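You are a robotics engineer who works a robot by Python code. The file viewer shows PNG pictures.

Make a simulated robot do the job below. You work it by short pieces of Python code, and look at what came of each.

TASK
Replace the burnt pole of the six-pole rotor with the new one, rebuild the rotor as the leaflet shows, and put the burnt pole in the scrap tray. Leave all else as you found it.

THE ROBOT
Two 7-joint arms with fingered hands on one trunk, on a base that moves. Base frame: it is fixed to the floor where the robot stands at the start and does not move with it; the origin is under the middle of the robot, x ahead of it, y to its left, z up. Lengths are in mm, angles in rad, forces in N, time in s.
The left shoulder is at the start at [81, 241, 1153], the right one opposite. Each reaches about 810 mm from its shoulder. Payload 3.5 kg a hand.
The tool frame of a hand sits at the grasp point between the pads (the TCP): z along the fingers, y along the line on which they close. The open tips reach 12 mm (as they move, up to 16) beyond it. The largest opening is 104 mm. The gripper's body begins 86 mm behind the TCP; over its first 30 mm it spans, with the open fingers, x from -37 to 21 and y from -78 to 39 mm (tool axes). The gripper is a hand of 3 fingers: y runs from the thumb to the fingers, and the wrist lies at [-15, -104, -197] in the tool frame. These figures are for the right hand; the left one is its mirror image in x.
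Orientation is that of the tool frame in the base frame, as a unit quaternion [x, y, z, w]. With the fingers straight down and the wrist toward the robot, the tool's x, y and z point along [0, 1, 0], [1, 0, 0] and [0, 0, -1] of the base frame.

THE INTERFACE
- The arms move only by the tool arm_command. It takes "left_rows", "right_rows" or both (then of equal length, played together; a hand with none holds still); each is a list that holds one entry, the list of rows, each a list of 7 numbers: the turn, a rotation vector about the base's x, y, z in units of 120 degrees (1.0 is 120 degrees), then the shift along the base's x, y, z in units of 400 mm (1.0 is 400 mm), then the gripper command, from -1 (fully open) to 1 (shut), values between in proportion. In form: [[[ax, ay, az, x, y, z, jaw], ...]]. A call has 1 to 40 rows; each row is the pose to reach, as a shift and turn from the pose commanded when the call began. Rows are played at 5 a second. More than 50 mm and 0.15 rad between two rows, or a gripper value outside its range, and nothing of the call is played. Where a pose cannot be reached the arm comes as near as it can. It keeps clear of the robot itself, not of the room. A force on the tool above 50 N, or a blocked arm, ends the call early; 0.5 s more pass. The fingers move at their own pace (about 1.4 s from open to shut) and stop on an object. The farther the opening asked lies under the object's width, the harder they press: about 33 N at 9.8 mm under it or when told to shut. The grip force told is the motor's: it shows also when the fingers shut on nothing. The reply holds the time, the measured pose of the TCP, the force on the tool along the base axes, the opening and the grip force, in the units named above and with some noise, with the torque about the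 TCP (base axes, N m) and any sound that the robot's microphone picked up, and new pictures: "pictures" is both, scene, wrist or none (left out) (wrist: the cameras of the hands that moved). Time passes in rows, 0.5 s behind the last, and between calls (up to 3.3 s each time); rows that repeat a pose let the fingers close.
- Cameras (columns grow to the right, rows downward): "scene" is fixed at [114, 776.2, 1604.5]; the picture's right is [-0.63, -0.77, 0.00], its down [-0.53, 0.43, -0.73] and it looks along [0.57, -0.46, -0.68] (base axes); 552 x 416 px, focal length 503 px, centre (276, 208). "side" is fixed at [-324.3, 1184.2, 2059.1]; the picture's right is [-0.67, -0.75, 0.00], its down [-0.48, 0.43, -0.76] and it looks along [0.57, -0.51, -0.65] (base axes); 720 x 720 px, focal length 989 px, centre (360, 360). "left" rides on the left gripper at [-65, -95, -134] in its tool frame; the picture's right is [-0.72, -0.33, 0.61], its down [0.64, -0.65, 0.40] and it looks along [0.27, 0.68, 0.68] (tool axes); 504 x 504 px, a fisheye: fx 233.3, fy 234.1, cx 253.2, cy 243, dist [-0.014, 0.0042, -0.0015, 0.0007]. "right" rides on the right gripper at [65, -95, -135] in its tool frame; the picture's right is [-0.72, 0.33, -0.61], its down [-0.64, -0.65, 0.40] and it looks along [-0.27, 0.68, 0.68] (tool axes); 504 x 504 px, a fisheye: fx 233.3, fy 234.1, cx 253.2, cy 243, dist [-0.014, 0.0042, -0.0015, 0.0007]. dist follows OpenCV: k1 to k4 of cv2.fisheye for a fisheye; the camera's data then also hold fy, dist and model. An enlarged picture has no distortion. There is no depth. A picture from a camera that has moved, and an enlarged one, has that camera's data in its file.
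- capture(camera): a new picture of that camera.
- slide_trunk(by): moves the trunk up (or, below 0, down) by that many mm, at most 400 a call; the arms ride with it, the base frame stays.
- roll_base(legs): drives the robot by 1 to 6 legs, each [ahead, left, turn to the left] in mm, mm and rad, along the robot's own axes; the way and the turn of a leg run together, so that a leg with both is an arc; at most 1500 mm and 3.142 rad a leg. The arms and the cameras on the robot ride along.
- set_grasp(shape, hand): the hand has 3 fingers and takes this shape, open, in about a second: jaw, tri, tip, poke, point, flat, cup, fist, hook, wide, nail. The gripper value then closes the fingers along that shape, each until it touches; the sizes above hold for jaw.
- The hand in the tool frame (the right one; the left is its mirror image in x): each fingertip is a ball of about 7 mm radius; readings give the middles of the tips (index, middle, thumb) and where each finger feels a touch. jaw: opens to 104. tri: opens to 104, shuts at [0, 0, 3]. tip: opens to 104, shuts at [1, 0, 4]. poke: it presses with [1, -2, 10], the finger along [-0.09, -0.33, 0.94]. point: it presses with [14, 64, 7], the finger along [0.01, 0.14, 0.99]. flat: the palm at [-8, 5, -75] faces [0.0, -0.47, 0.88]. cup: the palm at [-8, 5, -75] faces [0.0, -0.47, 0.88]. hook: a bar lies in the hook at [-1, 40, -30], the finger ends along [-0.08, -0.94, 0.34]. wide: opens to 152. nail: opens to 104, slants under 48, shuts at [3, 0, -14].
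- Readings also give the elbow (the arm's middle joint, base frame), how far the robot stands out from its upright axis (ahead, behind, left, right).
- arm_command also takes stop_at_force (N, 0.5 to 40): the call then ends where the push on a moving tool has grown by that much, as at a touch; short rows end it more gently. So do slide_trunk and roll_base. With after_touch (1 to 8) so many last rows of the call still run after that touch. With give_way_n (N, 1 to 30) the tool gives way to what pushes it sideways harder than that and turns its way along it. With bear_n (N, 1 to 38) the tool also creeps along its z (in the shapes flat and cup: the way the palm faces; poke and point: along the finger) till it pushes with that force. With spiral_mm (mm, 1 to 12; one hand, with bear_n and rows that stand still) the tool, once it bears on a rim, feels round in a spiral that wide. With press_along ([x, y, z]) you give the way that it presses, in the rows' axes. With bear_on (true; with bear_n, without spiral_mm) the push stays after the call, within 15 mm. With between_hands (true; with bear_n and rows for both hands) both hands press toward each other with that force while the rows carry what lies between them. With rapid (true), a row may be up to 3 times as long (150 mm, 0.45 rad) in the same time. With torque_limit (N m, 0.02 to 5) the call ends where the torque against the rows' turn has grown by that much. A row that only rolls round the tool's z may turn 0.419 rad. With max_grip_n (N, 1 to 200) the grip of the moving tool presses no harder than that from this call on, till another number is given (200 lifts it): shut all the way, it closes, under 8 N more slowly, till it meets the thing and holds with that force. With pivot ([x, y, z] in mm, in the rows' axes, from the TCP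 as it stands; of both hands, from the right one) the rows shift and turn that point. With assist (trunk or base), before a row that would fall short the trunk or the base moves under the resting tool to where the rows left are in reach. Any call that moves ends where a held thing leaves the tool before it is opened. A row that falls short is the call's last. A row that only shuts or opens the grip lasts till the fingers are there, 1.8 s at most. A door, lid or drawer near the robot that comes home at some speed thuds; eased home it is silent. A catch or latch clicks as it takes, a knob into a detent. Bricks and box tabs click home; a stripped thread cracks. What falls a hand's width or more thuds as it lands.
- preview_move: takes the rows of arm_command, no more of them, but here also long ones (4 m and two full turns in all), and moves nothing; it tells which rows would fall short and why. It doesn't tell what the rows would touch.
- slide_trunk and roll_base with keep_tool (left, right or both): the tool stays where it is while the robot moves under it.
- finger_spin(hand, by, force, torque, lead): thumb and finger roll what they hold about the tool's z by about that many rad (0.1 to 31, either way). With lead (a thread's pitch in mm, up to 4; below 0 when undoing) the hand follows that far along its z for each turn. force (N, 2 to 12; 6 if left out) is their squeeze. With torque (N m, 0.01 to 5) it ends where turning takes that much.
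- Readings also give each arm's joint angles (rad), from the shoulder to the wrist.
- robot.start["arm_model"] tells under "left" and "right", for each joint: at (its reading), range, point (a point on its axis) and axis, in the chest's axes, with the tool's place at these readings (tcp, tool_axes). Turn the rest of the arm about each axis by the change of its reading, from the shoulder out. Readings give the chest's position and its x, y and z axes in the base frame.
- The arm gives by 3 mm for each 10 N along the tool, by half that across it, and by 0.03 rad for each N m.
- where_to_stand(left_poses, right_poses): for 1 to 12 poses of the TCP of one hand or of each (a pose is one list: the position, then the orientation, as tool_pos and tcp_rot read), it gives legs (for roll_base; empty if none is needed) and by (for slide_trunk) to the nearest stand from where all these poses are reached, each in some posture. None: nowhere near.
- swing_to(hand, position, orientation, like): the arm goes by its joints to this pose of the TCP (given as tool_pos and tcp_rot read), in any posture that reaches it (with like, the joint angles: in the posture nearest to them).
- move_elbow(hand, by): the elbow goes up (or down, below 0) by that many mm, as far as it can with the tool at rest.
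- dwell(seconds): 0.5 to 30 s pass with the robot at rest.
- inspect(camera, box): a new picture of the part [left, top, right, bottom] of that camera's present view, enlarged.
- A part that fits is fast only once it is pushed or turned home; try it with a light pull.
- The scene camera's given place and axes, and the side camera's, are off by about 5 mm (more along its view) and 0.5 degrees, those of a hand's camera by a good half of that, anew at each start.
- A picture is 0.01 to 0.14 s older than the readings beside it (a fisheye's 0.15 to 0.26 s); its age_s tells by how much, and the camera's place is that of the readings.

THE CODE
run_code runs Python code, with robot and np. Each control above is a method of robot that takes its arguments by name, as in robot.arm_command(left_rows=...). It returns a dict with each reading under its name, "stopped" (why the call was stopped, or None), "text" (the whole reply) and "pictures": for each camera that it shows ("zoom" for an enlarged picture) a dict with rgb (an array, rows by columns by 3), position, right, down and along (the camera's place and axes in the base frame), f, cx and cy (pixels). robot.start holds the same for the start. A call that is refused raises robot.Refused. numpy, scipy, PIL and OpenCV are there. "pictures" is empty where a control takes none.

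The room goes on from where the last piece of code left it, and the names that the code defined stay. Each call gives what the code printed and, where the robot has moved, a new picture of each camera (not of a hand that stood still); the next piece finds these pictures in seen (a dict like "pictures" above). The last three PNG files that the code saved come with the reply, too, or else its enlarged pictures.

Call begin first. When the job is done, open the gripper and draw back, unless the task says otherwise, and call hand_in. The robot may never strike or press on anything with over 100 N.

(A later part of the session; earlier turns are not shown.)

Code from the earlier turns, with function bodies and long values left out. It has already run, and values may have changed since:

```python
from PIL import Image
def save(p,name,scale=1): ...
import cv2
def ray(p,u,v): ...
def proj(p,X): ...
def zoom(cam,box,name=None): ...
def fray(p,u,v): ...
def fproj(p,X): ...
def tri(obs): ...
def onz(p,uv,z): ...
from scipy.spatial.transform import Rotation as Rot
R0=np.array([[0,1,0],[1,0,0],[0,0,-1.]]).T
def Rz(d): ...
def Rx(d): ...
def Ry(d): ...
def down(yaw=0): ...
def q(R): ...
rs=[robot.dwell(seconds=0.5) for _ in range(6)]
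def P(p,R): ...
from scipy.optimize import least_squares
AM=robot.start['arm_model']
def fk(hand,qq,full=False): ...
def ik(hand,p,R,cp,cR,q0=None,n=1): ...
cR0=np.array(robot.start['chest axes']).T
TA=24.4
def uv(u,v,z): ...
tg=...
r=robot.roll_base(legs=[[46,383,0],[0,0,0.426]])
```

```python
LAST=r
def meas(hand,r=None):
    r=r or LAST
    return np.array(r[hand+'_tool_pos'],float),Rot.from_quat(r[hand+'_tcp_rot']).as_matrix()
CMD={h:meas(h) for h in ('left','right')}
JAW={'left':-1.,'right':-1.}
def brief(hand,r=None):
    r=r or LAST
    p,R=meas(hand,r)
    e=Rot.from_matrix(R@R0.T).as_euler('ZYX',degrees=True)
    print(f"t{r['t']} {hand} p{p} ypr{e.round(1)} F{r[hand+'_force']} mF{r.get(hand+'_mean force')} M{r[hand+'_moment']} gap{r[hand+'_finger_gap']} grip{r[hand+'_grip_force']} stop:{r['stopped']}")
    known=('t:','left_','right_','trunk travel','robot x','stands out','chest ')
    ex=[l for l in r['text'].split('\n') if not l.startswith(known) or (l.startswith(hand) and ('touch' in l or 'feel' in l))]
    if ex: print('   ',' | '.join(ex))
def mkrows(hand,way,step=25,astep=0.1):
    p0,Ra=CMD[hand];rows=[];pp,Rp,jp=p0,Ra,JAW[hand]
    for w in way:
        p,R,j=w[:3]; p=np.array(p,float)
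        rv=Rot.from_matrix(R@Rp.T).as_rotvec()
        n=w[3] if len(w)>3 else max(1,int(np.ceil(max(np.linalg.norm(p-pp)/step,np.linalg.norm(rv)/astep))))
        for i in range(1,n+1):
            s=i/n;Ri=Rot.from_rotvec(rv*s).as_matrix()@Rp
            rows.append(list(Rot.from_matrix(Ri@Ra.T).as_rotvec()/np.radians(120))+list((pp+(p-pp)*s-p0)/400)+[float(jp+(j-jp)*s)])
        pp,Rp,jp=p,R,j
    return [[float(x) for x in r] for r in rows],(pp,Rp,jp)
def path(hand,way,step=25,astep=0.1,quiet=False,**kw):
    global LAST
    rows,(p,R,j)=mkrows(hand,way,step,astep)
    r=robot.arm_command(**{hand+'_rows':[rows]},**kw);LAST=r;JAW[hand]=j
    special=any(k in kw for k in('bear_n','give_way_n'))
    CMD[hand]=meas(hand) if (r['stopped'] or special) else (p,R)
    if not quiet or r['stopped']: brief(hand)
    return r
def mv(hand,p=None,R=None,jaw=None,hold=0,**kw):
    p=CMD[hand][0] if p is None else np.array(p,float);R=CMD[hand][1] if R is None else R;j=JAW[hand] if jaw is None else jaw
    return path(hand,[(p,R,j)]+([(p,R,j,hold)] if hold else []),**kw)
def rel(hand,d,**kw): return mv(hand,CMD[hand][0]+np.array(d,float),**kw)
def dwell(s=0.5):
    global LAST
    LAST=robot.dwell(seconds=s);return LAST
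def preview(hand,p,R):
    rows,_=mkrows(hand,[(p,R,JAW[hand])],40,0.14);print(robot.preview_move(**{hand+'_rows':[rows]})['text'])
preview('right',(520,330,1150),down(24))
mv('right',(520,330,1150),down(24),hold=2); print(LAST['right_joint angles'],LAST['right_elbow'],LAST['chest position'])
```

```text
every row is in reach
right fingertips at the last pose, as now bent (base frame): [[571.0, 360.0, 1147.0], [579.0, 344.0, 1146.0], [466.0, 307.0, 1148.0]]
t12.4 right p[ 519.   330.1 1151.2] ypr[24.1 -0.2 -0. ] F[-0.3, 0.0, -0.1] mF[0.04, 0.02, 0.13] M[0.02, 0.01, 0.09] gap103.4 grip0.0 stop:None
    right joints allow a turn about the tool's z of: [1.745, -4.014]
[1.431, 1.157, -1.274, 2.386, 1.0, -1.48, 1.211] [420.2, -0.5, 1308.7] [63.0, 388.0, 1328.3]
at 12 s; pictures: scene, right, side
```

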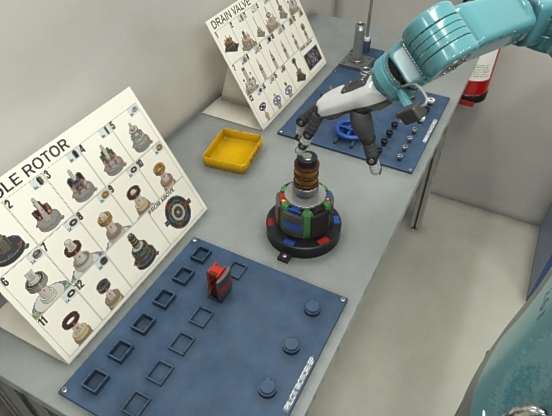

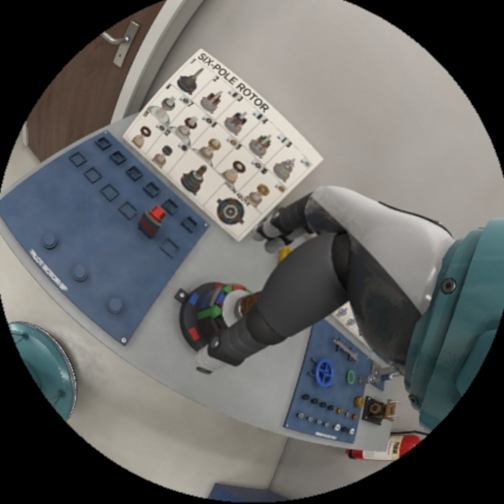

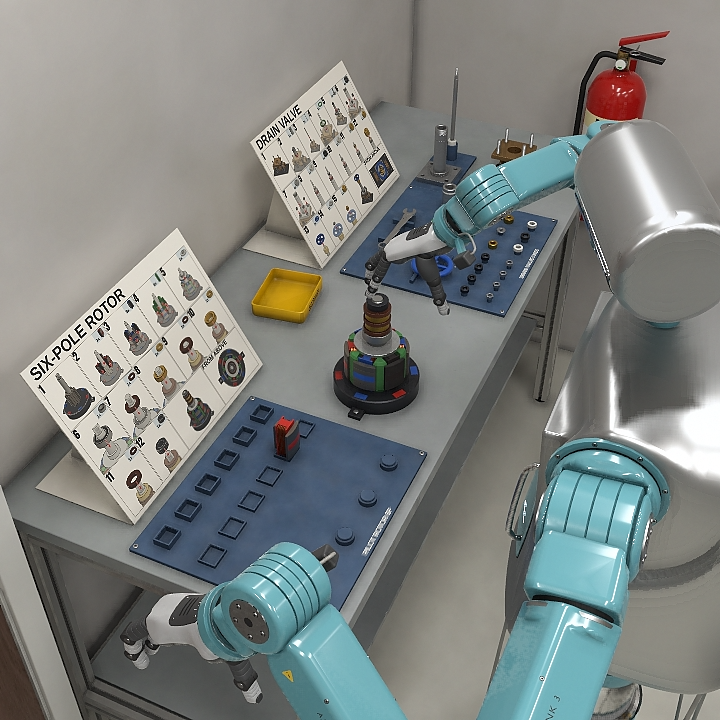

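```python
CAL={c:(np.zeros(3),np.zeros(3)) for c in('left','right','scene','side')}  # (dpos, rotvec) in camera axes
def cal(p,cam=None):
    cam=cam or p['cam'];dp,rv=CAL[cam]
    B=np.array([p['right'],p['down'],p['along']]).T
    U,_,V=np.linalg.svd(B);B=U@V
    B2=B@Rot.from_rotvec(rv).as_matrix()
    o=dict(p);o.update(position=np.array(p['position'])+B@dp,right=B2[:,0],down=B2[:,1],along=B2[:,2],cam=cam);return o
def cap(cam):
    p=dict(robot.capture(camera=cam)['pictures'][cam]);p['cam']=cam;return p
def look(cam,X,half,full=None):
    full=full or cap(cam);pc=cal(full);X=np.array(X,float)
    d=X-pc['position'];d/=np.linalg.norm(d);a=np.cross(d,pc['down']);a/=np.linalg.norm(a);b=np.cross(d,a)
    pts=np.array([fproj(pc,X+half*(a*np.cos(t)+b*np.sin(t))) for t in np.linspace(0,6.283,12)])
    h,w=full['rgb'].shape[:2]
    box=[max(0,int(pts[:,0].min())),max(0,int(pts[:,1].min())),min(w,int(pts[:,0].max())+1),min(h,int(pts[:,1].max())+1)]
    p=dict(robot.inspect(camera=cam,box=box)['pictures']['zoom']);p['cam']=cam;return p
def projN(p,X):
    d=np.asarray(X,float)-p['position'];z=d@p['along']
    return np.stack([p['cx']+p['f']*(d@p['right'])/z,p['cy']+p.get('fy',p['f'])*(d@p['down'])/z],-1)
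OFF=0.5
def sample(p,X):
    u=projN(cal(p),X).astype(np.float32)-OFF
    return cv2.remap(np.ascontiguousarray(p['rgb']),u[...,0],u[...,1],cv2.INTER_CUBIC)
def ortho(p,C,half,n=400,yaw=0):
    # top-down: picture up = +x (rotated by yaw), picture left = +y
    s=(np.arange(n)+.5-n/2)*2*half/n;A=Rz(yaw)
    X=np.array(C,float)-s[:,None,None]*A[:,0]-s[None,:,None]*A[:,1]
    return sample(p,X)
def vcam(p,C,half,n=700):
    pc=cal(p);d=np.array(C,float)-pc['position'];L=np.linalg.norm(d);d/=L
    rt=np.cross(d,[0,0,1.]);rt/=np.linalg.norm(rt);dn=np.cross(d,rt)
    s=(np.arange(n)+.5-n/2)*2*half/n
    img=sample(p,np.array(C,float)+s[:,None,None]*dn+s[None,:,None]*rt)
    return dict(rgb=img,position=pc['position'],right=rt,down=dn,along=d,f=L*n/2/half,cx=n/2,cy=n/2)
def view(cam,C,half,n=700,full=None): return vcam(look(cam,C,half*1.15,full),C,half,n)
def sheet(ims,name,cols=3):
    ims=[i['rgb'] if isinstance(i,dict) else i for i in ims];h=max(i.shape[0] for i in ims);w=max(i.shape[1] for i in ims);cols=min(cols,len(ims))
    o=np.zeros((h*((len(ims)+cols-1)//cols),w*cols,3),np.uint8)
    for k,i in enumerate(ims): o[k//cols*h:k//cols*h+i.shape[0],k%cols*w:k%cols*w+i.shape[1]]=i
    Image.fromarray(o).save(name)
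f=cap('right');fc=cal(f)
LM={n:onz(fc,u,855) for n,u in dict(eFR=(124,340),eBR=(206,225),eBL=(106,134),vF=(287,426),screw=(181,295)).items()}
print(LM)
ims=[]
for cam in('right','scene','side'):
    f=cap(cam)
    for n in LM: ims.append(ortho(look(cam,LM[n],35,f),LM[n],25,250))
sheet(ims,'a.png',5)
```

```text
{'eFR': array([463.5, 336. , 855. ]), 'eBR': array([762.4, 465.8, 855. ]), 'eBL': array([616.4, 797.1, 855. ]), 'vF': array([629.5, -60.1, 855. ]), 'screw': array([611.2, 352.3, 855. ])}
at 12 s; pictures: a.png
```

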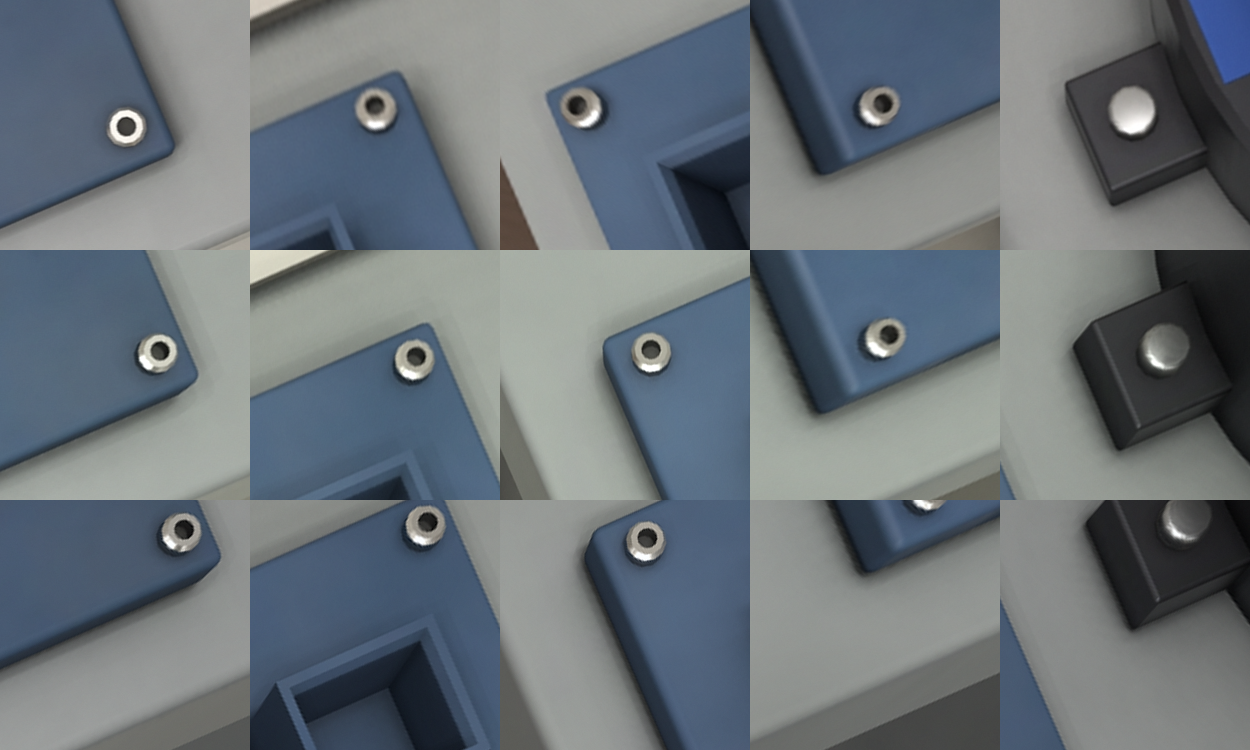

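```python
RC=np.array([648.,272,880])
LM={'eFR':np.array([463.5,336,855.]),'eBR':np.array([765.,465.8,855]),'eBL':np.array([620.,800,855]),'vF':np.array([632.,-60,855]),'eFL':np.array([315.,668,855])}
for k in range(6):
    a=np.radians(114.4+60*k);LM[('b' if k%2==0 else 'r')+str(k)]=RC+68*np.array([np.cos(a),np.sin(a),0])
def det(p,name,C,half=25):
    n=int(half*20);im=ortho(p,C,half,n);s=2*half/n
    if name[0] in 'ev':
        g=cv2.cvtColor(im,cv2.COLOR_RGB2GRAY).astype(np.float32)
        yy,xx=np.mgrid[-30:31,-30:31];rr=np.hypot(xx,yy)*s
        T=np.where(rr<1.6,-1/np.sum(rr<1.6),np.where((rr>1.9)&(rr<2.7),1/np.sum((rr>1.9)&(rr<2.7)),0)).astype(np.float32)
        c=cv2.filter2D(g,-1,T);c[:35]=0;c[-35:]=0;c[:,:35]=0;c[:,-35:]=0;i,j=np.unravel_index(c.argmax(),c.shape);sc=c[i,j]
        if sc<45: return None,im
        w=np.clip(c[i-6:i+7,j-6:j+7]-0.85*sc,0,None);y,x=np.mgrid[-6:7,-6:7];i=i+(w*y).sum()/w.sum();j=j+(w*x).sum()/w.sum()
    else:
        f=im.astype(np.float32)
        g=(f[...,2]-f[...,0]) if name[0]=='b' else (f[...,0]-f[...,2])
        g=cv2.GaussianBlur(g,(0,0),1.5);m=(g>max(35,0.5*np.percentile(g,98.5))).astype(np.uint8)
        N,lab,st,ce=cv2.connectedComponentsWithStats(m);best=None
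        for k in range(1,N):
            A=st[k,4]*s*s
            cs=cv2.findContours((lab==k).astype(np.uint8),cv2.RETR_EXTERNAL,cv2.CHAIN_APPROX_NONE)[0][0];(cx,cy),(a,b),an=cv2.minAreaRect(cs)
            a,b=sorted((a*s,b*s))
            if 10.5<a<14 and 20<b<24.5 and A/(a*b)>0.9: best=ce[k]
            elif A>100 and DBG: print(name,round(a,1),round(b,1),round(A/(a*b),2))
        if best is None: return None,im
        j,i=best
    X=np.array(C,float)+np.array([-(i+.5-n/2)*s,-(j+.5-n/2)*s,0])
    cv2.circle(im,(int(j),int(i)),4,(0,255,0),-1)
    return projN(cal(p),X),im
OBS=[];DBG=True
def collect(cam,half=25,tag=None):
    f=cap(cam);fc=cal(f);ims=[];got=[]
    for n,C in LM.items():
        d=C-fc['position'];c=d@fc['along']/np.linalg.norm(d);u=fproj(fc,C)
        if c<0.5 or not(8<u[0]<f['rgb'].shape[1]-8 and 8<u[1]<f['rgb'].shape[0]-8): continue
        try: p=look(cam,C,half*1.3,f)
        except Exception as e: print(n,e);continue
        u,im=det(p,n,C,half);ims.append(cv2.resize(im,(160,160),interpolation=cv2.INTER_AREA))
        if u is not None: OBS.append((cam,n,{k:v for k,v in p.items() if k!='rgb'},u,tag));got.append(n)
    print(cam,tag,got);return ims
ims=collect('right',tag=0)+collect('scene')+collect('side',30)
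sheet(ims,'a.png',8)
```

```text
b0 5.9 26.4 0.72
r5 12.0 21.8 0.58
right 0 ['eFR', 'eBR', 'eBL', 'vF', 'b0', 'r1']
scene None ['eFR', 'eBR', 'eBL', 'vF', 'b0', 'r1', 'b2', 'r5']
b4 18.6 32.0 0.69
side None ['eFR', 'eBR', 'eBL', 'vF', 'b0', 'r1', 'b2', 'r5']
at 12 s; pictures: a.png
```

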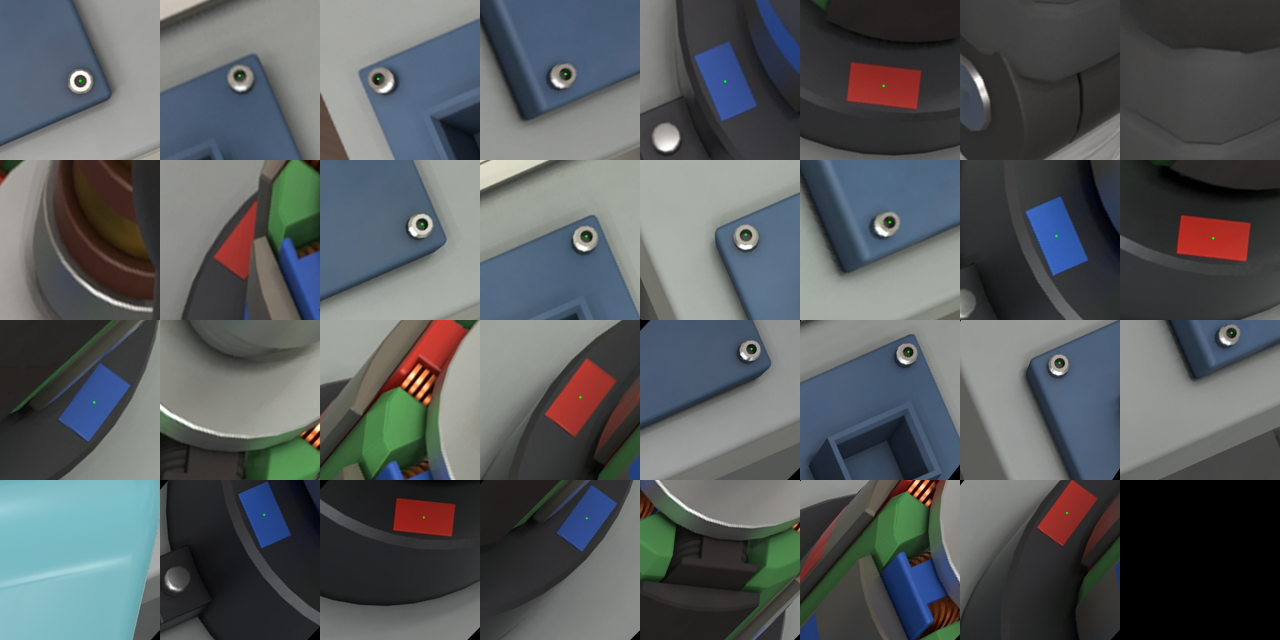

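```python
DBG=False
ims=[]
poses=[((600,230,1130),down(24)),((700,190,1130),down(10)),((640,150,1130),down(-15)),((560,170,1120),down(45)),((490,230,1090),down(0)),((460,300,980),down(0)),((480,430,980),down(-25)),((600,470,1010),down(24)),((520,560,1000),down(55)),((520,400,1100),Rz(24)@Ry(-25)@R0),((560,300,1130),Rz(24)@Rx(25)@R0)]
for k,(p,R) in enumerate(poses):
    r=mv('right',p,R,hold=3)
    if r['stopped']: break
    dwell(0.5)
    ims+=collect('right',tag=k+1)
```

```text
t14.2 right p[ 599.6  230.2 1129.2] ypr[23.9 -0.1  0.1] F[0.4, -0.6, 0.1] mF[-0.1, 0.35, 0.05] M[-0.02, 0.0, 0.0] gap103.4 grip0.1 stop:None
    right joints allow a turn about the tool's z of: [2.269, -3.491]
right 1 ['eFR', 'eBR', 'eBL', 'vF', 'b0', 'r1', 'b2']
t16.4 right p[ 701.   190.8 1130. ] ypr[ 9.8  0.2 -0.3] F[0.2, -0.4, 0.4] mF[0.43, -0.21, -0.26] M[0.01, -0.04, -0.01] gap103.4 grip0.1 stop:None
    right joints allow a turn about the tool's z of: [2.269, -1.745]
right 2 ['eBR', 'vF', 'r1', 'b2']
t18.6 right p[ 640.6  151.  1130. ] ypr[-15.1   0.    0. ] F[0.1, 0.4, -0.7] mF[-0.32, -0.21, 0.01] M[-0.04, -0.01, -0.01] gap103.4 grip0.0 stop:None
    right joints allow a turn about the tool's z of: [2.094, -3.665]
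right 3 ['eBR', 'vF', 'r1', 'b2']
t22.0 right p[ 559.9  170.6 1120.8] ypr[45.  -0.3 -0. ] F[-0.1, 0.2, 0.0] mF[-0.18, -0.25, -0.21] M[-0.01, 0.03, 0.02] gap103.4 grip0.0 stop:None
    right joints allow a turn about the tool's z of: [2.618, -3.142]
right 4 ['eFR', 'eBR', 'eBL', 'vF', 'r1', 'b2', 'r3']
t24.2 right p[ 511.7  214.2 1099.9] ypr[13.2 -0.1 -0.3] F[-0.3, 0.1, -0.4] mFNone M[0.0, 0.01, 0.0] gap103.4 grip0.0 stop:None
    right hand out of reach, approached as far as the arm can: row 6 (row 6: joint 4 at its end (1 is at the shoulder); short by 6.0 mm and 0.035 rad) | right joints allow a turn about the tool's z of: [0.0, -4.189]
right 5 ['eFR', 'eBR', 'eBL', 'vF', 'b0', 'r1', 'b2']
t26.5 right p[481.1 282.8 989.1] ypr[13.3  0.2 -0.1] F[0.6, 1.2, -0.2] mF[0.36, 0.34, -0.2] M[0.01, -0.02, 0.01] gap103.4 grip0.0 stop:None
    right joints allow a turn about the tool's z of: [1.396, -4.538]
right 6 ['eFR', 'eBR', 'eBL', 'vF', 'b0', 'r1']
t28.9 right p[501.3 412.1 987.5] ypr[-11.6   0.1  -0.3] F[0.3, 1.0, -0.3] mF[-0.01, 0.27, 0.03] M[0.01, -0.01, 0.03] gap103.4 grip0.1 stop:None
    right joints allow a turn about the tool's z of: [1.047, -4.712]
right 7 ['eFR', 'eBR', 'b0']
t32.1 right p[ 623.   453.8 1019.6] ypr[37.2  0.1 -0.3] F[-0.2, -0.3, -0.5] mF[-0.01, 0.07, 0.16] M[0.0, 0.01, 0.02] gap103.4 grip0.1 stop:None
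    right joints allow a turn about the tool's z of: [2.094, -1.745]
right 8 ['eBR', 'eBL', 'b0', 'r1', 'r5']
t34.4 right p[ 542.4  542.5 1008.8] ypr[68.5  0.   0.2] F[-0.2, -0.1, -0.5] mF[-0.01, 0.06, -0.45] M[-0.01, -0.01, 0.01] gap103.4 grip0.0 stop:None
    right joints allow a turn about the tool's z of: [2.443, -1.396]
right 9 ['eBR', 'eBL', 'eFL', 'b0', 'r5']
t37.2 right p[ 541.8  382.4 1109.1] ypr[ 38.8 -24.1  -6. ] F[-0.1, 0.0, 0.3] mF[-0.28, -0.51, 0.05] M[0.02, 0.01, -0.02] gap103.4 grip0.1 stop:None
    right joints allow a turn about the tool's z of: [0.873, -4.712]
right 10 ['eBR', 'eBL', 'b0', 'r1', 'b2']
t39.8 right p[ 582.8  282.7 1139.6] ypr[36.1 -5.7 24.5] F[0.4, -0.7, 0.4] mF[0.04, -0.03, -0.05] M[0.0, 0.01, -0.02] gap103.8 grip0.1 stop:None
    right joints allow a turn about the tool's z of: [2.793, -2.967]
right 11 ['eFR', 'eBR', 'eBL', 'eFL', 'b2']
at 40 s; pictures: scene, right, side, 216_zoom.png, 217_zoom.png, 218_zoom.png
```

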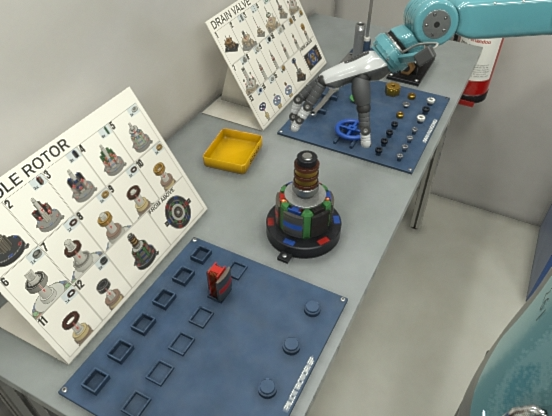

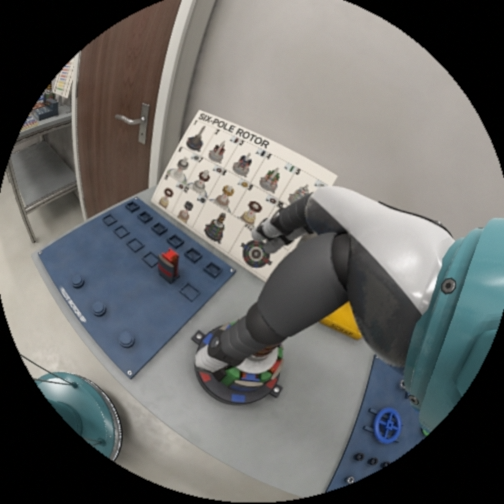

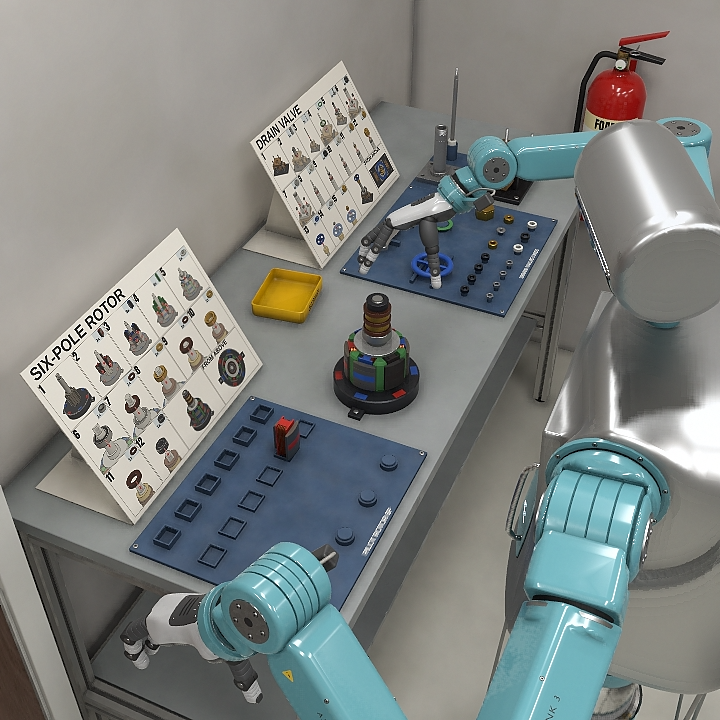

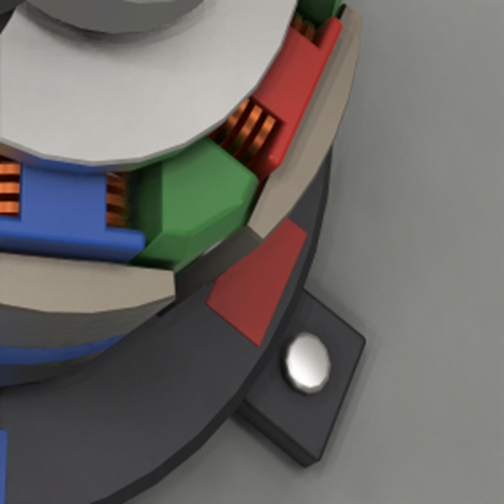

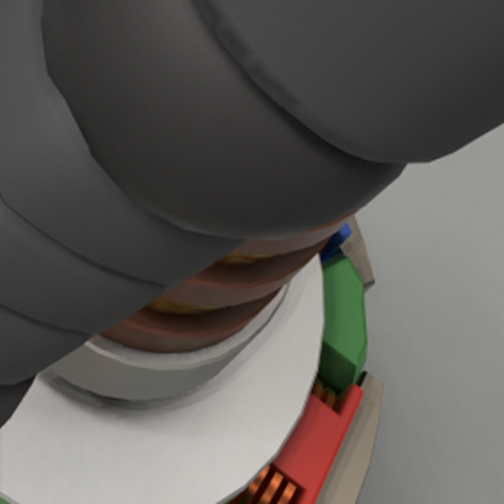

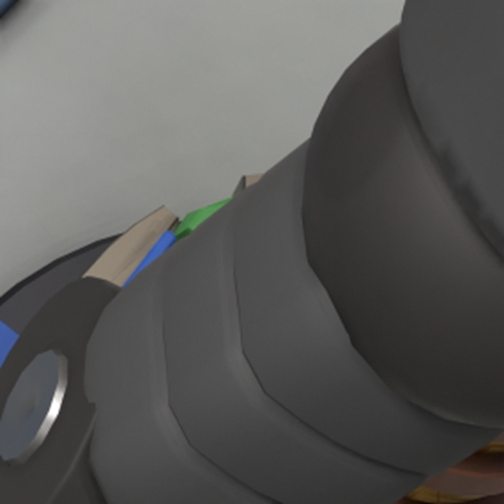

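```python
class Short(Exception): pass
def path(hand,way,step=25,astep=0.1,quiet=False,okstop=False,**kw):
    global LAST
    rows,(p,R,j)=mkrows(hand,way,step,astep)
    r=robot.arm_command(**{hand+'_rows':[rows]},**kw);LAST=r;JAW[hand]=j
    special=any(k in kw for k in('bear_n','give_way_n'))
    short='out of reach' in r['text']
    CMD[hand]=meas(hand) if (r['stopped'] or special or short) else (p,R)
    if not quiet or r['stopped'] or short: brief(hand)
    if short or (r['stopped'] and not okstop and 'stop_at_force' not in kw and 'torque_limit' not in kw and 'spiral_mm' not in kw): raise Short(str(r['stopped']))
    return r
def brief(hand,r=None):
    r=r or LAST
    p,R=meas(hand,r)
    e=Rot.from_matrix(R@R0.T).as_euler('ZYX',degrees=True)
    print(f"t{r['t']} {hand} p{p} ypr{e.round(1)} F{r[hand+'_force']} mF{r.get(hand+'_mean force')} M{r[hand+'_moment']} gap{r[hand+'_finger_gap']} grip{r[hand+'_grip_force']} stop:{r['stopped']}")
    known=('t:','left_','right_','trunk travel','robot x','stands out','chest ','right joints allow','left joints allow')
    ex=[l for l in r['text'].split('\n') if not l.startswith(known) or (l.startswith(hand) and ('touch' in l or 'feel' in l))]
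    if ex: print('   ',' | '.join(ex))
CMD['right']=meas('right')
def bundle(cams,verbose=True):
    names=sorted({o[1] for o in OBS})
    def unpack(x):
        for i,c in enumerate(cams): CAL[c]=(x[6*i:6*i+3],x[6*i+3:6*i+6]/1000)
        for i,n in enumerate(names): LM[n]=x[6*len(cams)+3*i:6*len(cams)+3*i+3].copy()
    def res(x,prior=True):
        unpack(x);o=[]
        for cam,n,p,u,tag in OBS:
            pc=cal(p);d=ray(pc,*u);v=LM[n]-pc['position'];e=v-d*(v@d)
            o.append(e*(1 if cam in('left','right') else 2))
        o=np.concatenate(o)
        return np.r_[o,x[:6*len(cams)]*0.3/np.tile([5,5,5,9,9,9],len(cams))] if prior else o
    x0=np.r_[np.concatenate([np.r_[CAL[c][0],CAL[c][1]*1000] for c in cams]),np.concatenate([LM[n] for n in names])]
    s=least_squares(res,x0,loss='soft_l1',f_scale=0.4);e=np.linalg.norm(res(s.x,False).reshape(-1,3),axis=1)
    print({c:(CAL[c][0].round(2),np.degrees(CAL[c][1]).round(2)) for c in cams})
    for n in names: print(n,LM[n].round(2))
    for key in dict.fromkeys((o[0],o[4]) for o in OBS): print(key,[(o[1],round(float(ee),2)) for o,ee in zip(OBS,e) if (o[0],o[4])==key])
bundle(['right','scene','side'])
```

```text
{'right': (array([ 0.98, -0.69,  5.3 ]), array([ 0.01,  0.08, -0.19])), 'scene': (array([-4.44,  0.17, -8.42]), array([ 0.03, -0.02, -0.05])), 'side': (array([-4.95,  3.74, -3.98]), array([-0.2 ,  0.27,  0.15]))}
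b0 [624.27 332.1  879.49]
b2 [610.22 215.09 880.27]
eBL [621.02 799.34 858.73]
eBR [765.83 464.34 859.44]
eFL [320.92 673.03 856.34]
eFR [467.76 335.31 859.2 ]
r1 [583.36 277.42 879.79]
r3 [672.16 205.13 889.08]
r5 [693.01 323.47 878.27]
vF [635.87 -54.81 861.94]
('right', 0) [('eFR', 0.22), ('eBR', 0.67), ('eBL', 0.77), ('vF', 0.41), ('b0', 0.59), ('r1', 0.43)]
('scene', None) [('eFR', 0.11), ('eBR', 0.04), ('eBL', 0.03), ('vF', 0.03), ('b0', 0.12), ('r1', 0.16), ('b2', 0.05), ('r5', 0.03)]
('side', None) [('eFR', 0.2), ('eBR', 0.07), ('eBL', 0.07), ('vF', 0.08), ('b0', 0.09), ('r1', 0.19), ('b2', 0.18), ('r5', 0.25)]
('right', 1) [('eFR', 0.62), ('eBR', 0.76), ('eBL', 0.51), ('vF', 1.1), ('b0', 0.61), ('r1', 0.64), ('b2', 0.6)]
('right', 2) [('eBR', 1.61), ('vF', 0.13), ('r1', 0.84), ('b2', 0.78)]
('right', 3) [('eBR', 1.25), ('vF', 0.38), ('r1', 0.94), ('b2', 0.73)]
('right', 4) [('eFR', 0.57), ('eBR', 0.91), ('eBL', 1.71), ('vF', 0.37), ('r1', 0.68), ('b2', 0.77), ('r3', 0.0)]
('right', 5) [('eFR', 0.88), ('eBR', 1.15), ('eBL', 0.96), ('vF', 1.31), ('b0', 0.9), ('r1', 0.88), ('b2', 0.8)]
('right', 6) [('eFR', 0.8), ('eBR', 1.05), ('eBL', 1.16), ('vF', 0.69), ('b0', 0.93), ('r1', 0.95)]
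('right', 7) [('eFR', 24.49), ('eBR', 0.85), ('b0', 1.51)]
('right', 8) [('eBR', 0.46), ('eBL', 0.08), ('b0', 0.25), ('r1', 0.17), ('r5', 0.07)]
('right', 9) [('eBR', 1.42), ('eBL', 2.2), ('eFL', 1.08), ('b0', 1.7), ('r5', 1.51)]
('right', 10) [('eBR', 0.24), ('eBL', 0.21), ('b0', 0.37), ('r1', 0.39), ('b2', 0.41)]
('right', 11) [('eFR', 0.19), ('eBR', 0.23), ('eBL', 0.04), ('eFL', 1.2), ('b2', 0.23)]
at 40 s; pictures: none, as the robot has not moved
```

```python
OBS=[o for o in OBS if not(o[0]=='right' and o[4]==7 and o[1]=='eFR') and o[1]!='r3']
def perturb(pc,dp,rv):
    Q=Rot.from_rotvec(rv).as_matrix();o=dict(pc);o.update(position=pc['position']+dp,right=Q@pc['right'],down=Q@pc['down'],along=Q@pc['along']);return o
def bundle2(cams):
    global HEX,VE
    names=sorted({o[1] for o in OBS if o[1][0] in 'ev'});views=list(dict.fromkeys((o[0],o[4]) for o in OBS if o[0] in('left','right')))
    nc=6*len(cams);nl=3*len(names)
    def unpack(x):
        for i,c in enumerate(cams): CAL[c]=(x[6*i:6*i+3].copy(),x[6*i+3:6*i+6]/1000)
        for i,n in enumerate(names): LM[n]=x[nc+3*i:nc+3*i+3].copy()
        h=x[nc+nl:nc+nl+5]
        for k in range(6):
            a=np.radians(h[4]+60*k);LM[('b' if k%2==0 else 'r')+str(k)]=h[:3]+h[3]*np.array([np.cos(a),np.sin(a),0])
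        return h,{v:x[nc+nl+5+6*i:nc+nl+11+6*i] for i,v in enumerate(views)}
    def res(x,prior=True):
        h,ve=unpack(x);o=[]
        for cam,n,p,u,tag in OBS:
            pc=cal(p)
            if (cam,tag) in ve: pc=perturb(pc,ve[(cam,tag)][:3],ve[(cam,tag)][3:]/1000)
            d=ray(pc,*u);v=LM[n]-pc['position'];o.append(v-d*(v@d))
        o=np.concatenate(o)
        if not prior: return o
        ez=np.array([LM[n][2] for n in names if n[0]=='e'])
        return np.r_[o/0.1,x[:nc]/np.tile([5,5,7,9,9,9],len(cams)),np.concatenate([v/[.7,.7,.7,2,2,2] for v in ve.values()]),(ez-ez.mean())/0.05]
    x0=np.r_[np.concatenate([np.r_[CAL[c][0],CAL[c][1]*1000] for c in cams]),np.concatenate([LM[n] for n in names]),[651,270,880,68,114],np.zeros(6*len(views))]
    s=least_squares(res,x0,max_nfev=15);e=np.linalg.norm(res(s.x,False).reshape(-1,3),axis=1);HEX,VE=unpack(s.x)
    print({c:(CAL[c][0].round(2),np.degrees(CAL[c][1]).round(2)) for c in cams});print('hex',HEX)
    for n in names: print(n,LM[n].round(2))
    for key in dict.fromkeys((o[0],o[4]) for o in OBS): print(key,VE.get(key),[round(float(ee),2) for o,ee in zip(OBS,e) if (o[0],o[4])==key])
bundle2(['right','scene','side'])
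d=LM['eBR']-LM['eFR'];print(np.degrees(np.arctan2(d[1],d[0])),np.linalg.norm(d),np.linalg.norm(LM['eBR']-LM['eBL']))
```

```text
{'right': (array([1.7 , 0.41, 5.07]), array([-0.01, -0.01, -0.11])), 'scene': (array([-2.04, -1.15, -5.59]), array([-0.05, -0.08, -0.01])), 'side': (array([-3.02,  1.39,  1.52]), array([-0.28,  0.25,  0.19]))}
hex [650.049 268.867 880.141  67.997 113.388]
eBL [619.78 796.93 860.22]
eBR [764.27 463.08 860.22]
eFL [322.65 668.71 860.22]
eFR [467.04 334.58 860.22]
vF [635.88 -56.07 860.37]
('right', 0) [ 0.359  0.056  0.251 -0.083  0.141  1.322] [0.05, 0.03, 0.02, 0.05, 0.05, 0.02]
('scene', None) None [0.03, 0.01, 0.02, 0.01, 0.02, 0.02, 0.03, 0.04]
('side', None) None [0.03, 0.05, 0.03, 0.03, 0.02, 0.02, 0.01, 0.04]
('right', 1) [-0.002 -0.276 -0.759  0.093  0.984  0.167] [0.01, 0.02, 0.02, 0.04, 0.02, 0.03, 0.02]
('right', 2) [ 0.338  0.086  0.452  0.811 -0.845  1.043] [0.02, 0.01, 0.05, 0.08]
('right', 3) [ 0.561 -0.482 -0.742 -1.287 -1.201  0.06 ] [0.03, 0.03, 0.03, 0.03]
('right', 4) [-0.288  0.185  0.49   1.847  0.203 -0.   ] [0.08, 0.1, 0.12, 0.08, 0.06, 0.02]
('right', 5) [ 0.196 -0.018 -0.063 -1.424  1.488 -0.648] [0.05, 0.05, 0.03, 0.01, 0.02, 0.02, 0.01]
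('right', 6) [ 0.109  0.601 -0.136  1.255 -0.944  0.665] [0.01, 0.04, 0.02, 0.03, 0.04, 0.04]
('right', 7) [-1.184 -0.425  0.508 -0.384  0.448 -1.293] [0.04, 0.06]
('right', 8) [-0.239  0.034  0.077  0.107  1.299  0.169] [0.02, 0.01, 0.06, 0.05, 0.05]
('right', 9) [ 0.478 -0.549  0.021 -1.651 -1.123 -0.188] [0.02, 0.02, 0.02, 0.04, 0.01]
('right', 10) [-0.401  0.483 -0.379  0.07  -1.088 -0.919] [0.07, 0.03, 0.05, 0.02, 0.01]
('right', 11) [ 0.034  0.21   0.256  0.076  0.836 -0.261] [0.04, 0.02, 0.01, 0.02, 0.04]
23.38116181300884 323.813868497886 363.7758859987785
at 40 s; pictures: none, as the robot has not moved
```

```python
TA=23.39;AX=np.array([650.05,268.87,0.])
def ax(z,r=0,a=0): return AX+np.array([r*np.cos(np.radians(a)),r*np.sin(np.radians(a)),z])
def elev(p,C,half,n=900,r=0,grid=5,az=None):
    pc=cal(p);d=pc['position']-C;d[2]=0;d/=np.linalg.norm(d)
    if az is not None: d=np.array([np.cos(np.radians(az)),np.sin(np.radians(az)),0])
    rt=np.cross([0,0,1.],d)
    s=(np.arange(n)+.5-n/2)*2*half/n
    im=sample(p,C+r*d-s[:,None,None]*np.array([0,0,1.])+s[None,:,None]*rt).copy();k=n/2/half
    for z in np.arange(np.ceil((C[2]-half)/grid)*grid,C[2]+half,grid):
        y=int(round(n/2-(z-C[2])*k-.5));cv2.line(im,(n//2-6,y),(n//2+6,y),(255,255,0),1);cv2.line(im,(0,y),(12,y),(255,255,0),1);cv2.putText(im,'%g'%z,(14,y+4),0,.4,(255,255,0),1)
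    return im
def circ(v,C,r,col=(0,255,255),dots=72):
    t=np.linspace(0,2*np.pi,dots,endpoint=False);u=projN(v,np.array(C)+r*np.c_[np.cos(t),np.sin(t),0*t])
    for a in u: cv2.circle(v['rgb'],(int((a[0]-.5)*16),int((a[1]-.5)*16)),14,col,-1,cv2.LINE_AA,4)
ps=look('side',ax(1005),65)
Image.fromarray(elev(ps,ax(1005),50,1000)).save('a.png')
Image.fromarray(elev(ps,ax(1005),50,1000,r=24)).save('b.png')
```

```text
at 40 s; pictures: a.png, b.png
```

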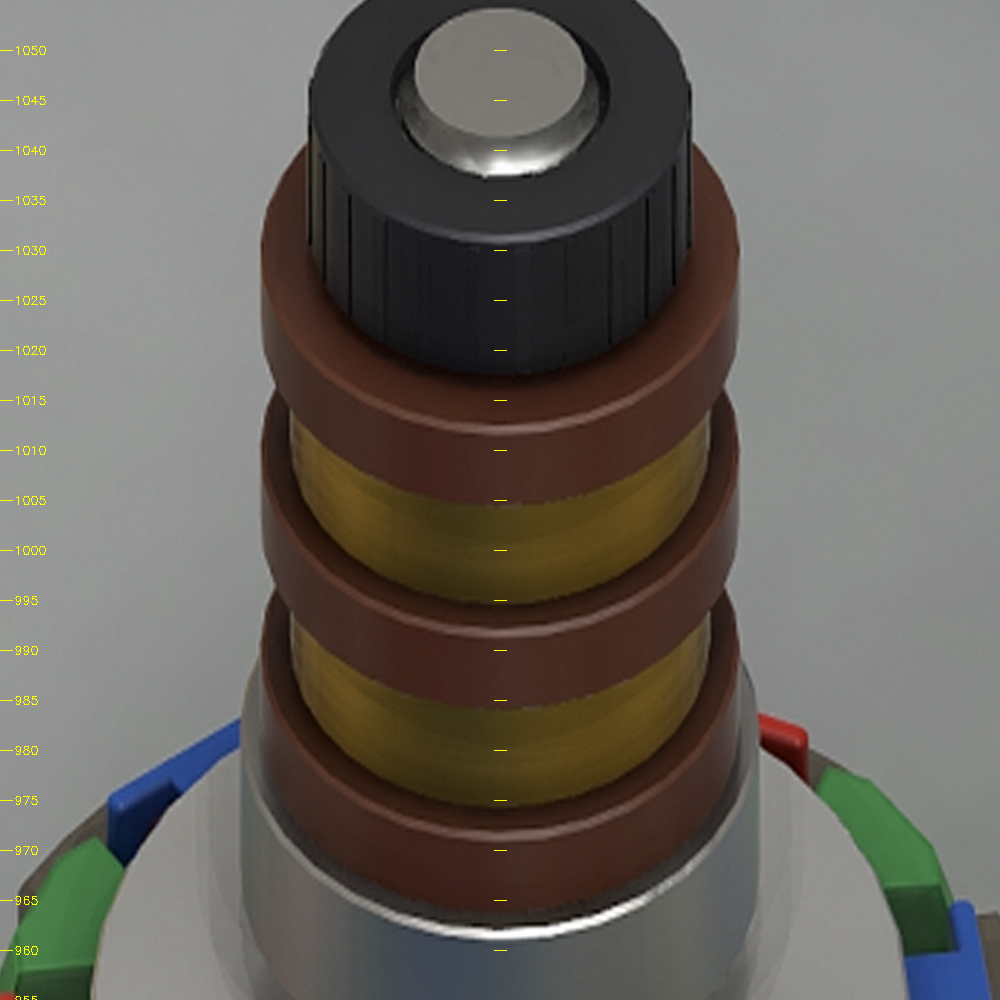

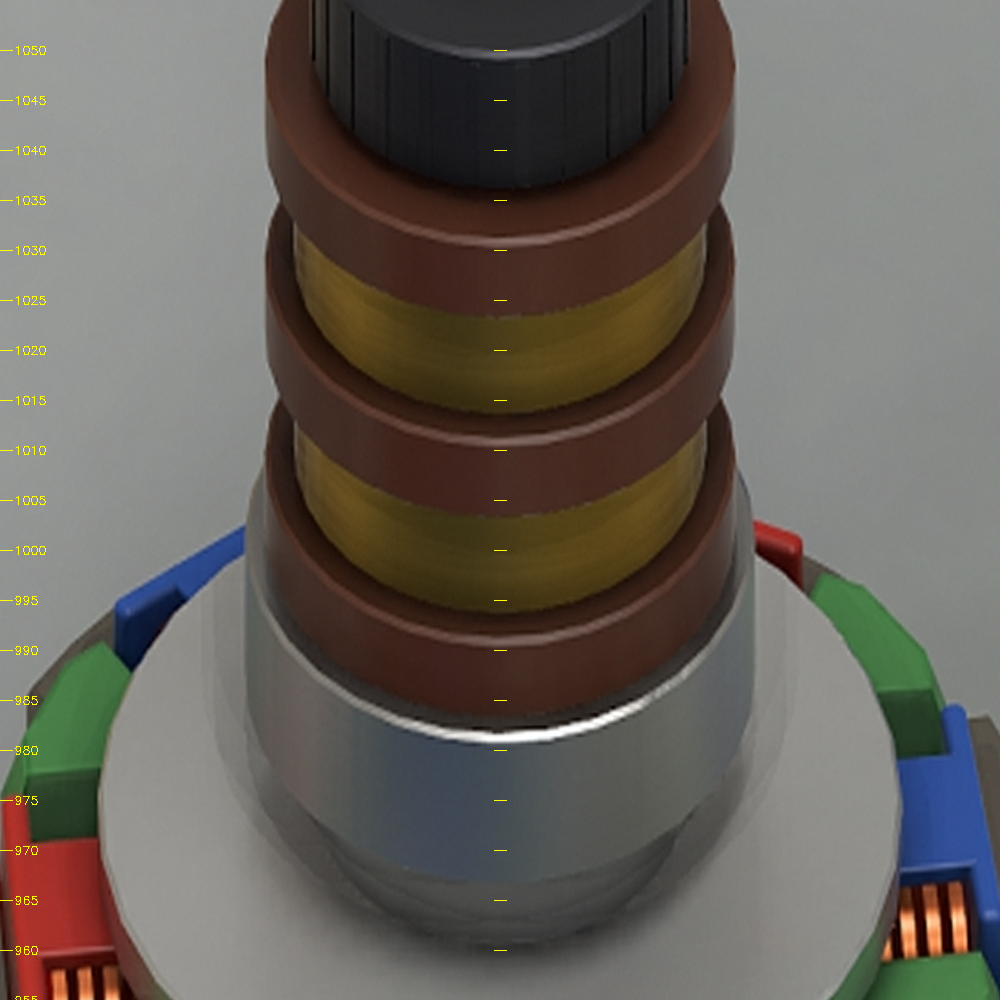

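```python
def setg(shape,hand='right'):
    global LAST
    LAST=robot.set_grasp(shape=shape,hand=hand);JAW[hand]=-1.
def toolplane(p,hand,c=(0,0,-50),half=90,n=600,plane='yz'):
    t,R=meas(hand);s=(np.arange(n)+.5-n/2)*2*half/n;C=t+R@np.array(c,float)
    h=-R[:,1] if plane=='yz' else R[:,0]
    im=sample(p,C+s[:,None,None]*R[:,2]+s[None,:,None]*h).copy();k=n/2/half
    for z in range(-140,41,20):
        for y in range(-80,81,20):
            u=int(n/2+((-(y-c[1])) if plane=='yz' else (y-c[0]))*k);v=int(n/2+(z-c[2])*k);cv2.circle(im,(u,v),3 if y==0 else 1,(255,0,0) if z==0 else (255,255,0),-1)
    return im
pp=np.array([600,300,1160.]);d=cal(cap('scene'))['position']-(pp+[0,0,40]);d/=np.linalg.norm(d)
yy=np.cross(d,[0,0,1.]);yy/=np.linalg.norm(yy);Rv=np.array([d,yy,np.cross(d,yy)]).T
mv('right',pp,Rv,hold=2)
ims=[]
for sh,js in (('jaw',(0.0,0.6)),('tri',(0.1,)),('tip',(0.1,0.6)),('nail',(0.2,))):
    setg(sh)
    for j in js:
        mv('right',jaw=j,hold=5,quiet=True);print(sh,j,LAST['right_finger_gap'],LAST['right_fingertips'])
        t,R=meas('right');ims.append(toolplane(look('scene',t+R@[0,0,-50],100),'right',n=500))
sheet(ims,'a.png',3)
```

```text
t41.5 right p[ 598.9  299.8 1160.7] ypr[45.5  0.  30.4] F[-0.9, -0.1, 0.7] mF[0.11, -0.18, 0.08] M[0.02, -0.03, 0.0] gap103.8 grip0.0 stop:None
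jaw 0.0 51.1 [[5.8, 32.4, 3.4], [-10.9, 32.8, 4.3], [-0.5, -34.7, 3.5]]
jaw 0.6 20.1 [[6.2, 16.9, 4.3], [-10.6, 16.6, 3.4], [0.1, -18.9, 2.9]]
tri 0.1 46.6 [[7.4, 31.1, 4.1], [-10.0, 30.0, 5.0], [-0.1, -31.4, 2.4]]
tip 0.1 45.9 [[0.3, 30.1, 3.8], [-9.2, -3.5, -47.0], [0.5, -31.0, 3.2]]
tip 0.6 22.6 [[0.5, 17.3, 2.9], [-9.2, -3.5, -47.0], [0.2, -17.7, 3.5]]
nail 0.2 42.7 [[0.7, 27.7, -13.9], [-9.2, -3.5, -47.0], [1.5, -28.9, -15.2]]
at 59 s; pictures: scene, right, side, a.png
```

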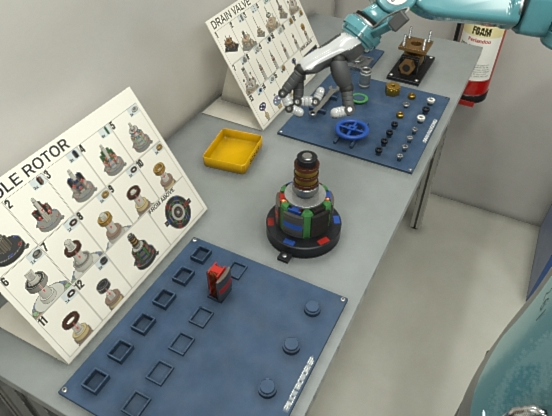

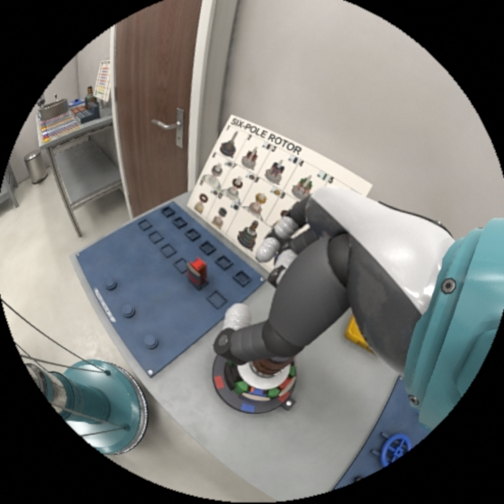

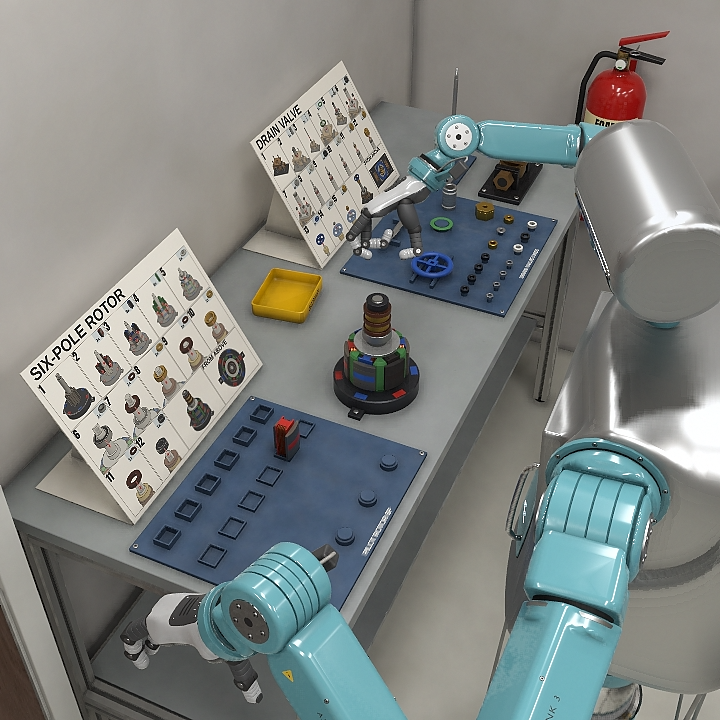

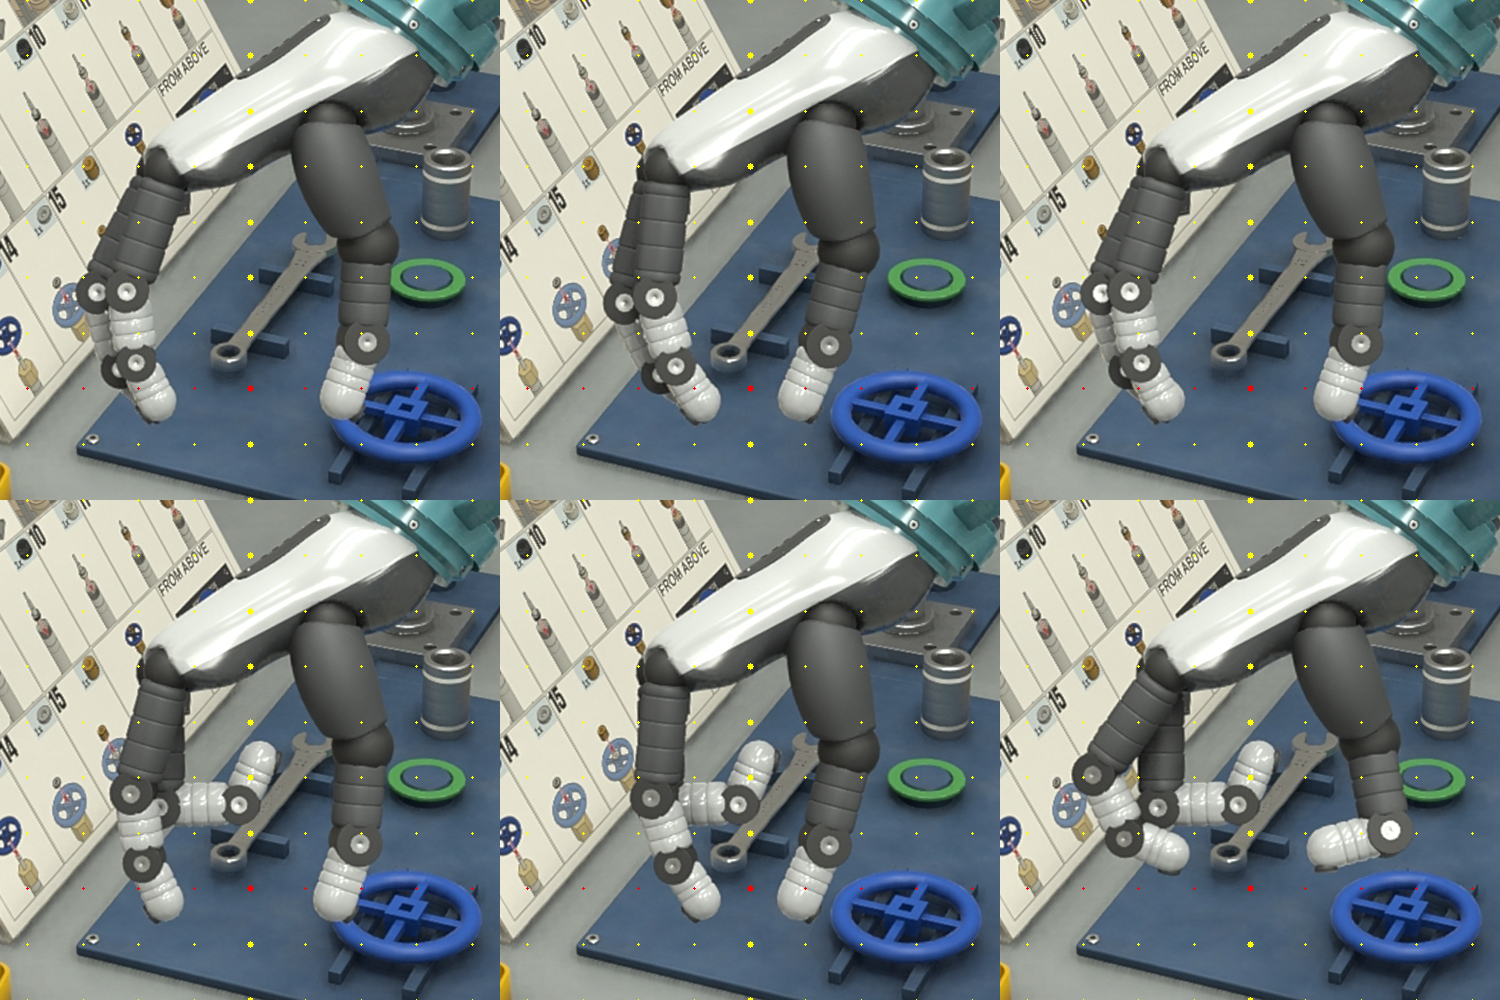

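```python
setg('jaw')
_cal0=cal
def cal(p,cam=None):
    o=_cal0(p,cam)
    if p.get('ve') is not None: o=perturb(o,p['ve'][:3],p['ve'][3:]/1000)
    return o
_look0=look
def look(cam,X,half,full=None):
    full=full or cap(cam);p=_look0(cam,X,half,full);p['ve']=full.get('ve');return p
def localize(cam,verbose=True):
    global OBS
    f=cap(cam);fc=cal(f);ob=[]
    for n,C in LM.items():
        d=C-fc['position'];c=d@fc['along']/np.linalg.norm(d);u=fproj(fc,C)
        if c<0.5 or not(8<u[0]<496 and 8<u[1]<496): continue
        hf=9 if n[0] in 'ev' else 17
        p=look(cam,C,hf*1.4,f);u,im=det(p,n,C,hf)
        if u is not None and np.linalg.norm(onz(cal(p),u,C[2])-C)<4.5: ob.append((n,cal(p),u))
    def res(v):
        o=[]
        for n,pc,u in ob:
            pc=perturb(pc,v[:3],v[3:]/1000);d=ray(pc,*u);w=LM[n]-pc['position'];o.append((w-d*(w@d))/0.08)
        return np.r_[np.concatenate(o),v/[.7,.7,.7,2,2,2]]
    if ob:
        s=least_squares(res,np.zeros(6),loss='soft_l1',f_scale=2);f['ve']=s.x
        if verbose: print('loc',cam,[o[0] for o in ob],s.x.round(2),'res',(np.abs(s.fun[:-6]).max()*.08).round(2))
    return f
def UV(u,v,z=0): return Rz(TA)@np.array([u,v,z],float)
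def toUV(p): return Rz(-TA)@np.array(p,float)
print(toUV(AX),{n:toUV(LM[n]) for n in LM if n[0]=='e'})
mv('right',(600,380,1130),down(24),hold=0,quiet=True)
mv('right',UV(730,110,1000),down(24),hold=3);dwell()
f=localize('right')
pg=UV(610,160,862)
a=view('right',pg,30,450,f);b=view('scene',pg,30,450);c=view('side',pg,30,450)
pn=UV(778,212,890)
sheet([a,b,c,view('right',pn,55,450,f),view('scene',pn,55,450),view('side',pn,55,450)],'a.png',3)
V1=(a,b,c)
```

```text
[703.37  -11.287   0.   ] {'eFR': array([561.485, 121.672, 860.217]), 'eBR': array([885.299, 121.622, 860.222]), 'eBL': array([885.216, 485.398, 860.218]), 'eFL': array([561.601, 485.669, 860.218])}
t64.0 right p[626.2 390.8 999.8] ypr[23.8  0.2 -0.1] F[0.9, 0.2, 0.2] mF[0.17, 0.0, -0.66] M[0.0, -0.03, 0.02] gap95.4 grip0.0 stop:None
loc right ['eFR', 'eBR', 'eBL', 'r1'] [-0.15  1.33 -0.61 -2.16  1.25  0.63] res 0.03
at 66 s; pictures: scene, right, side, a.png
```

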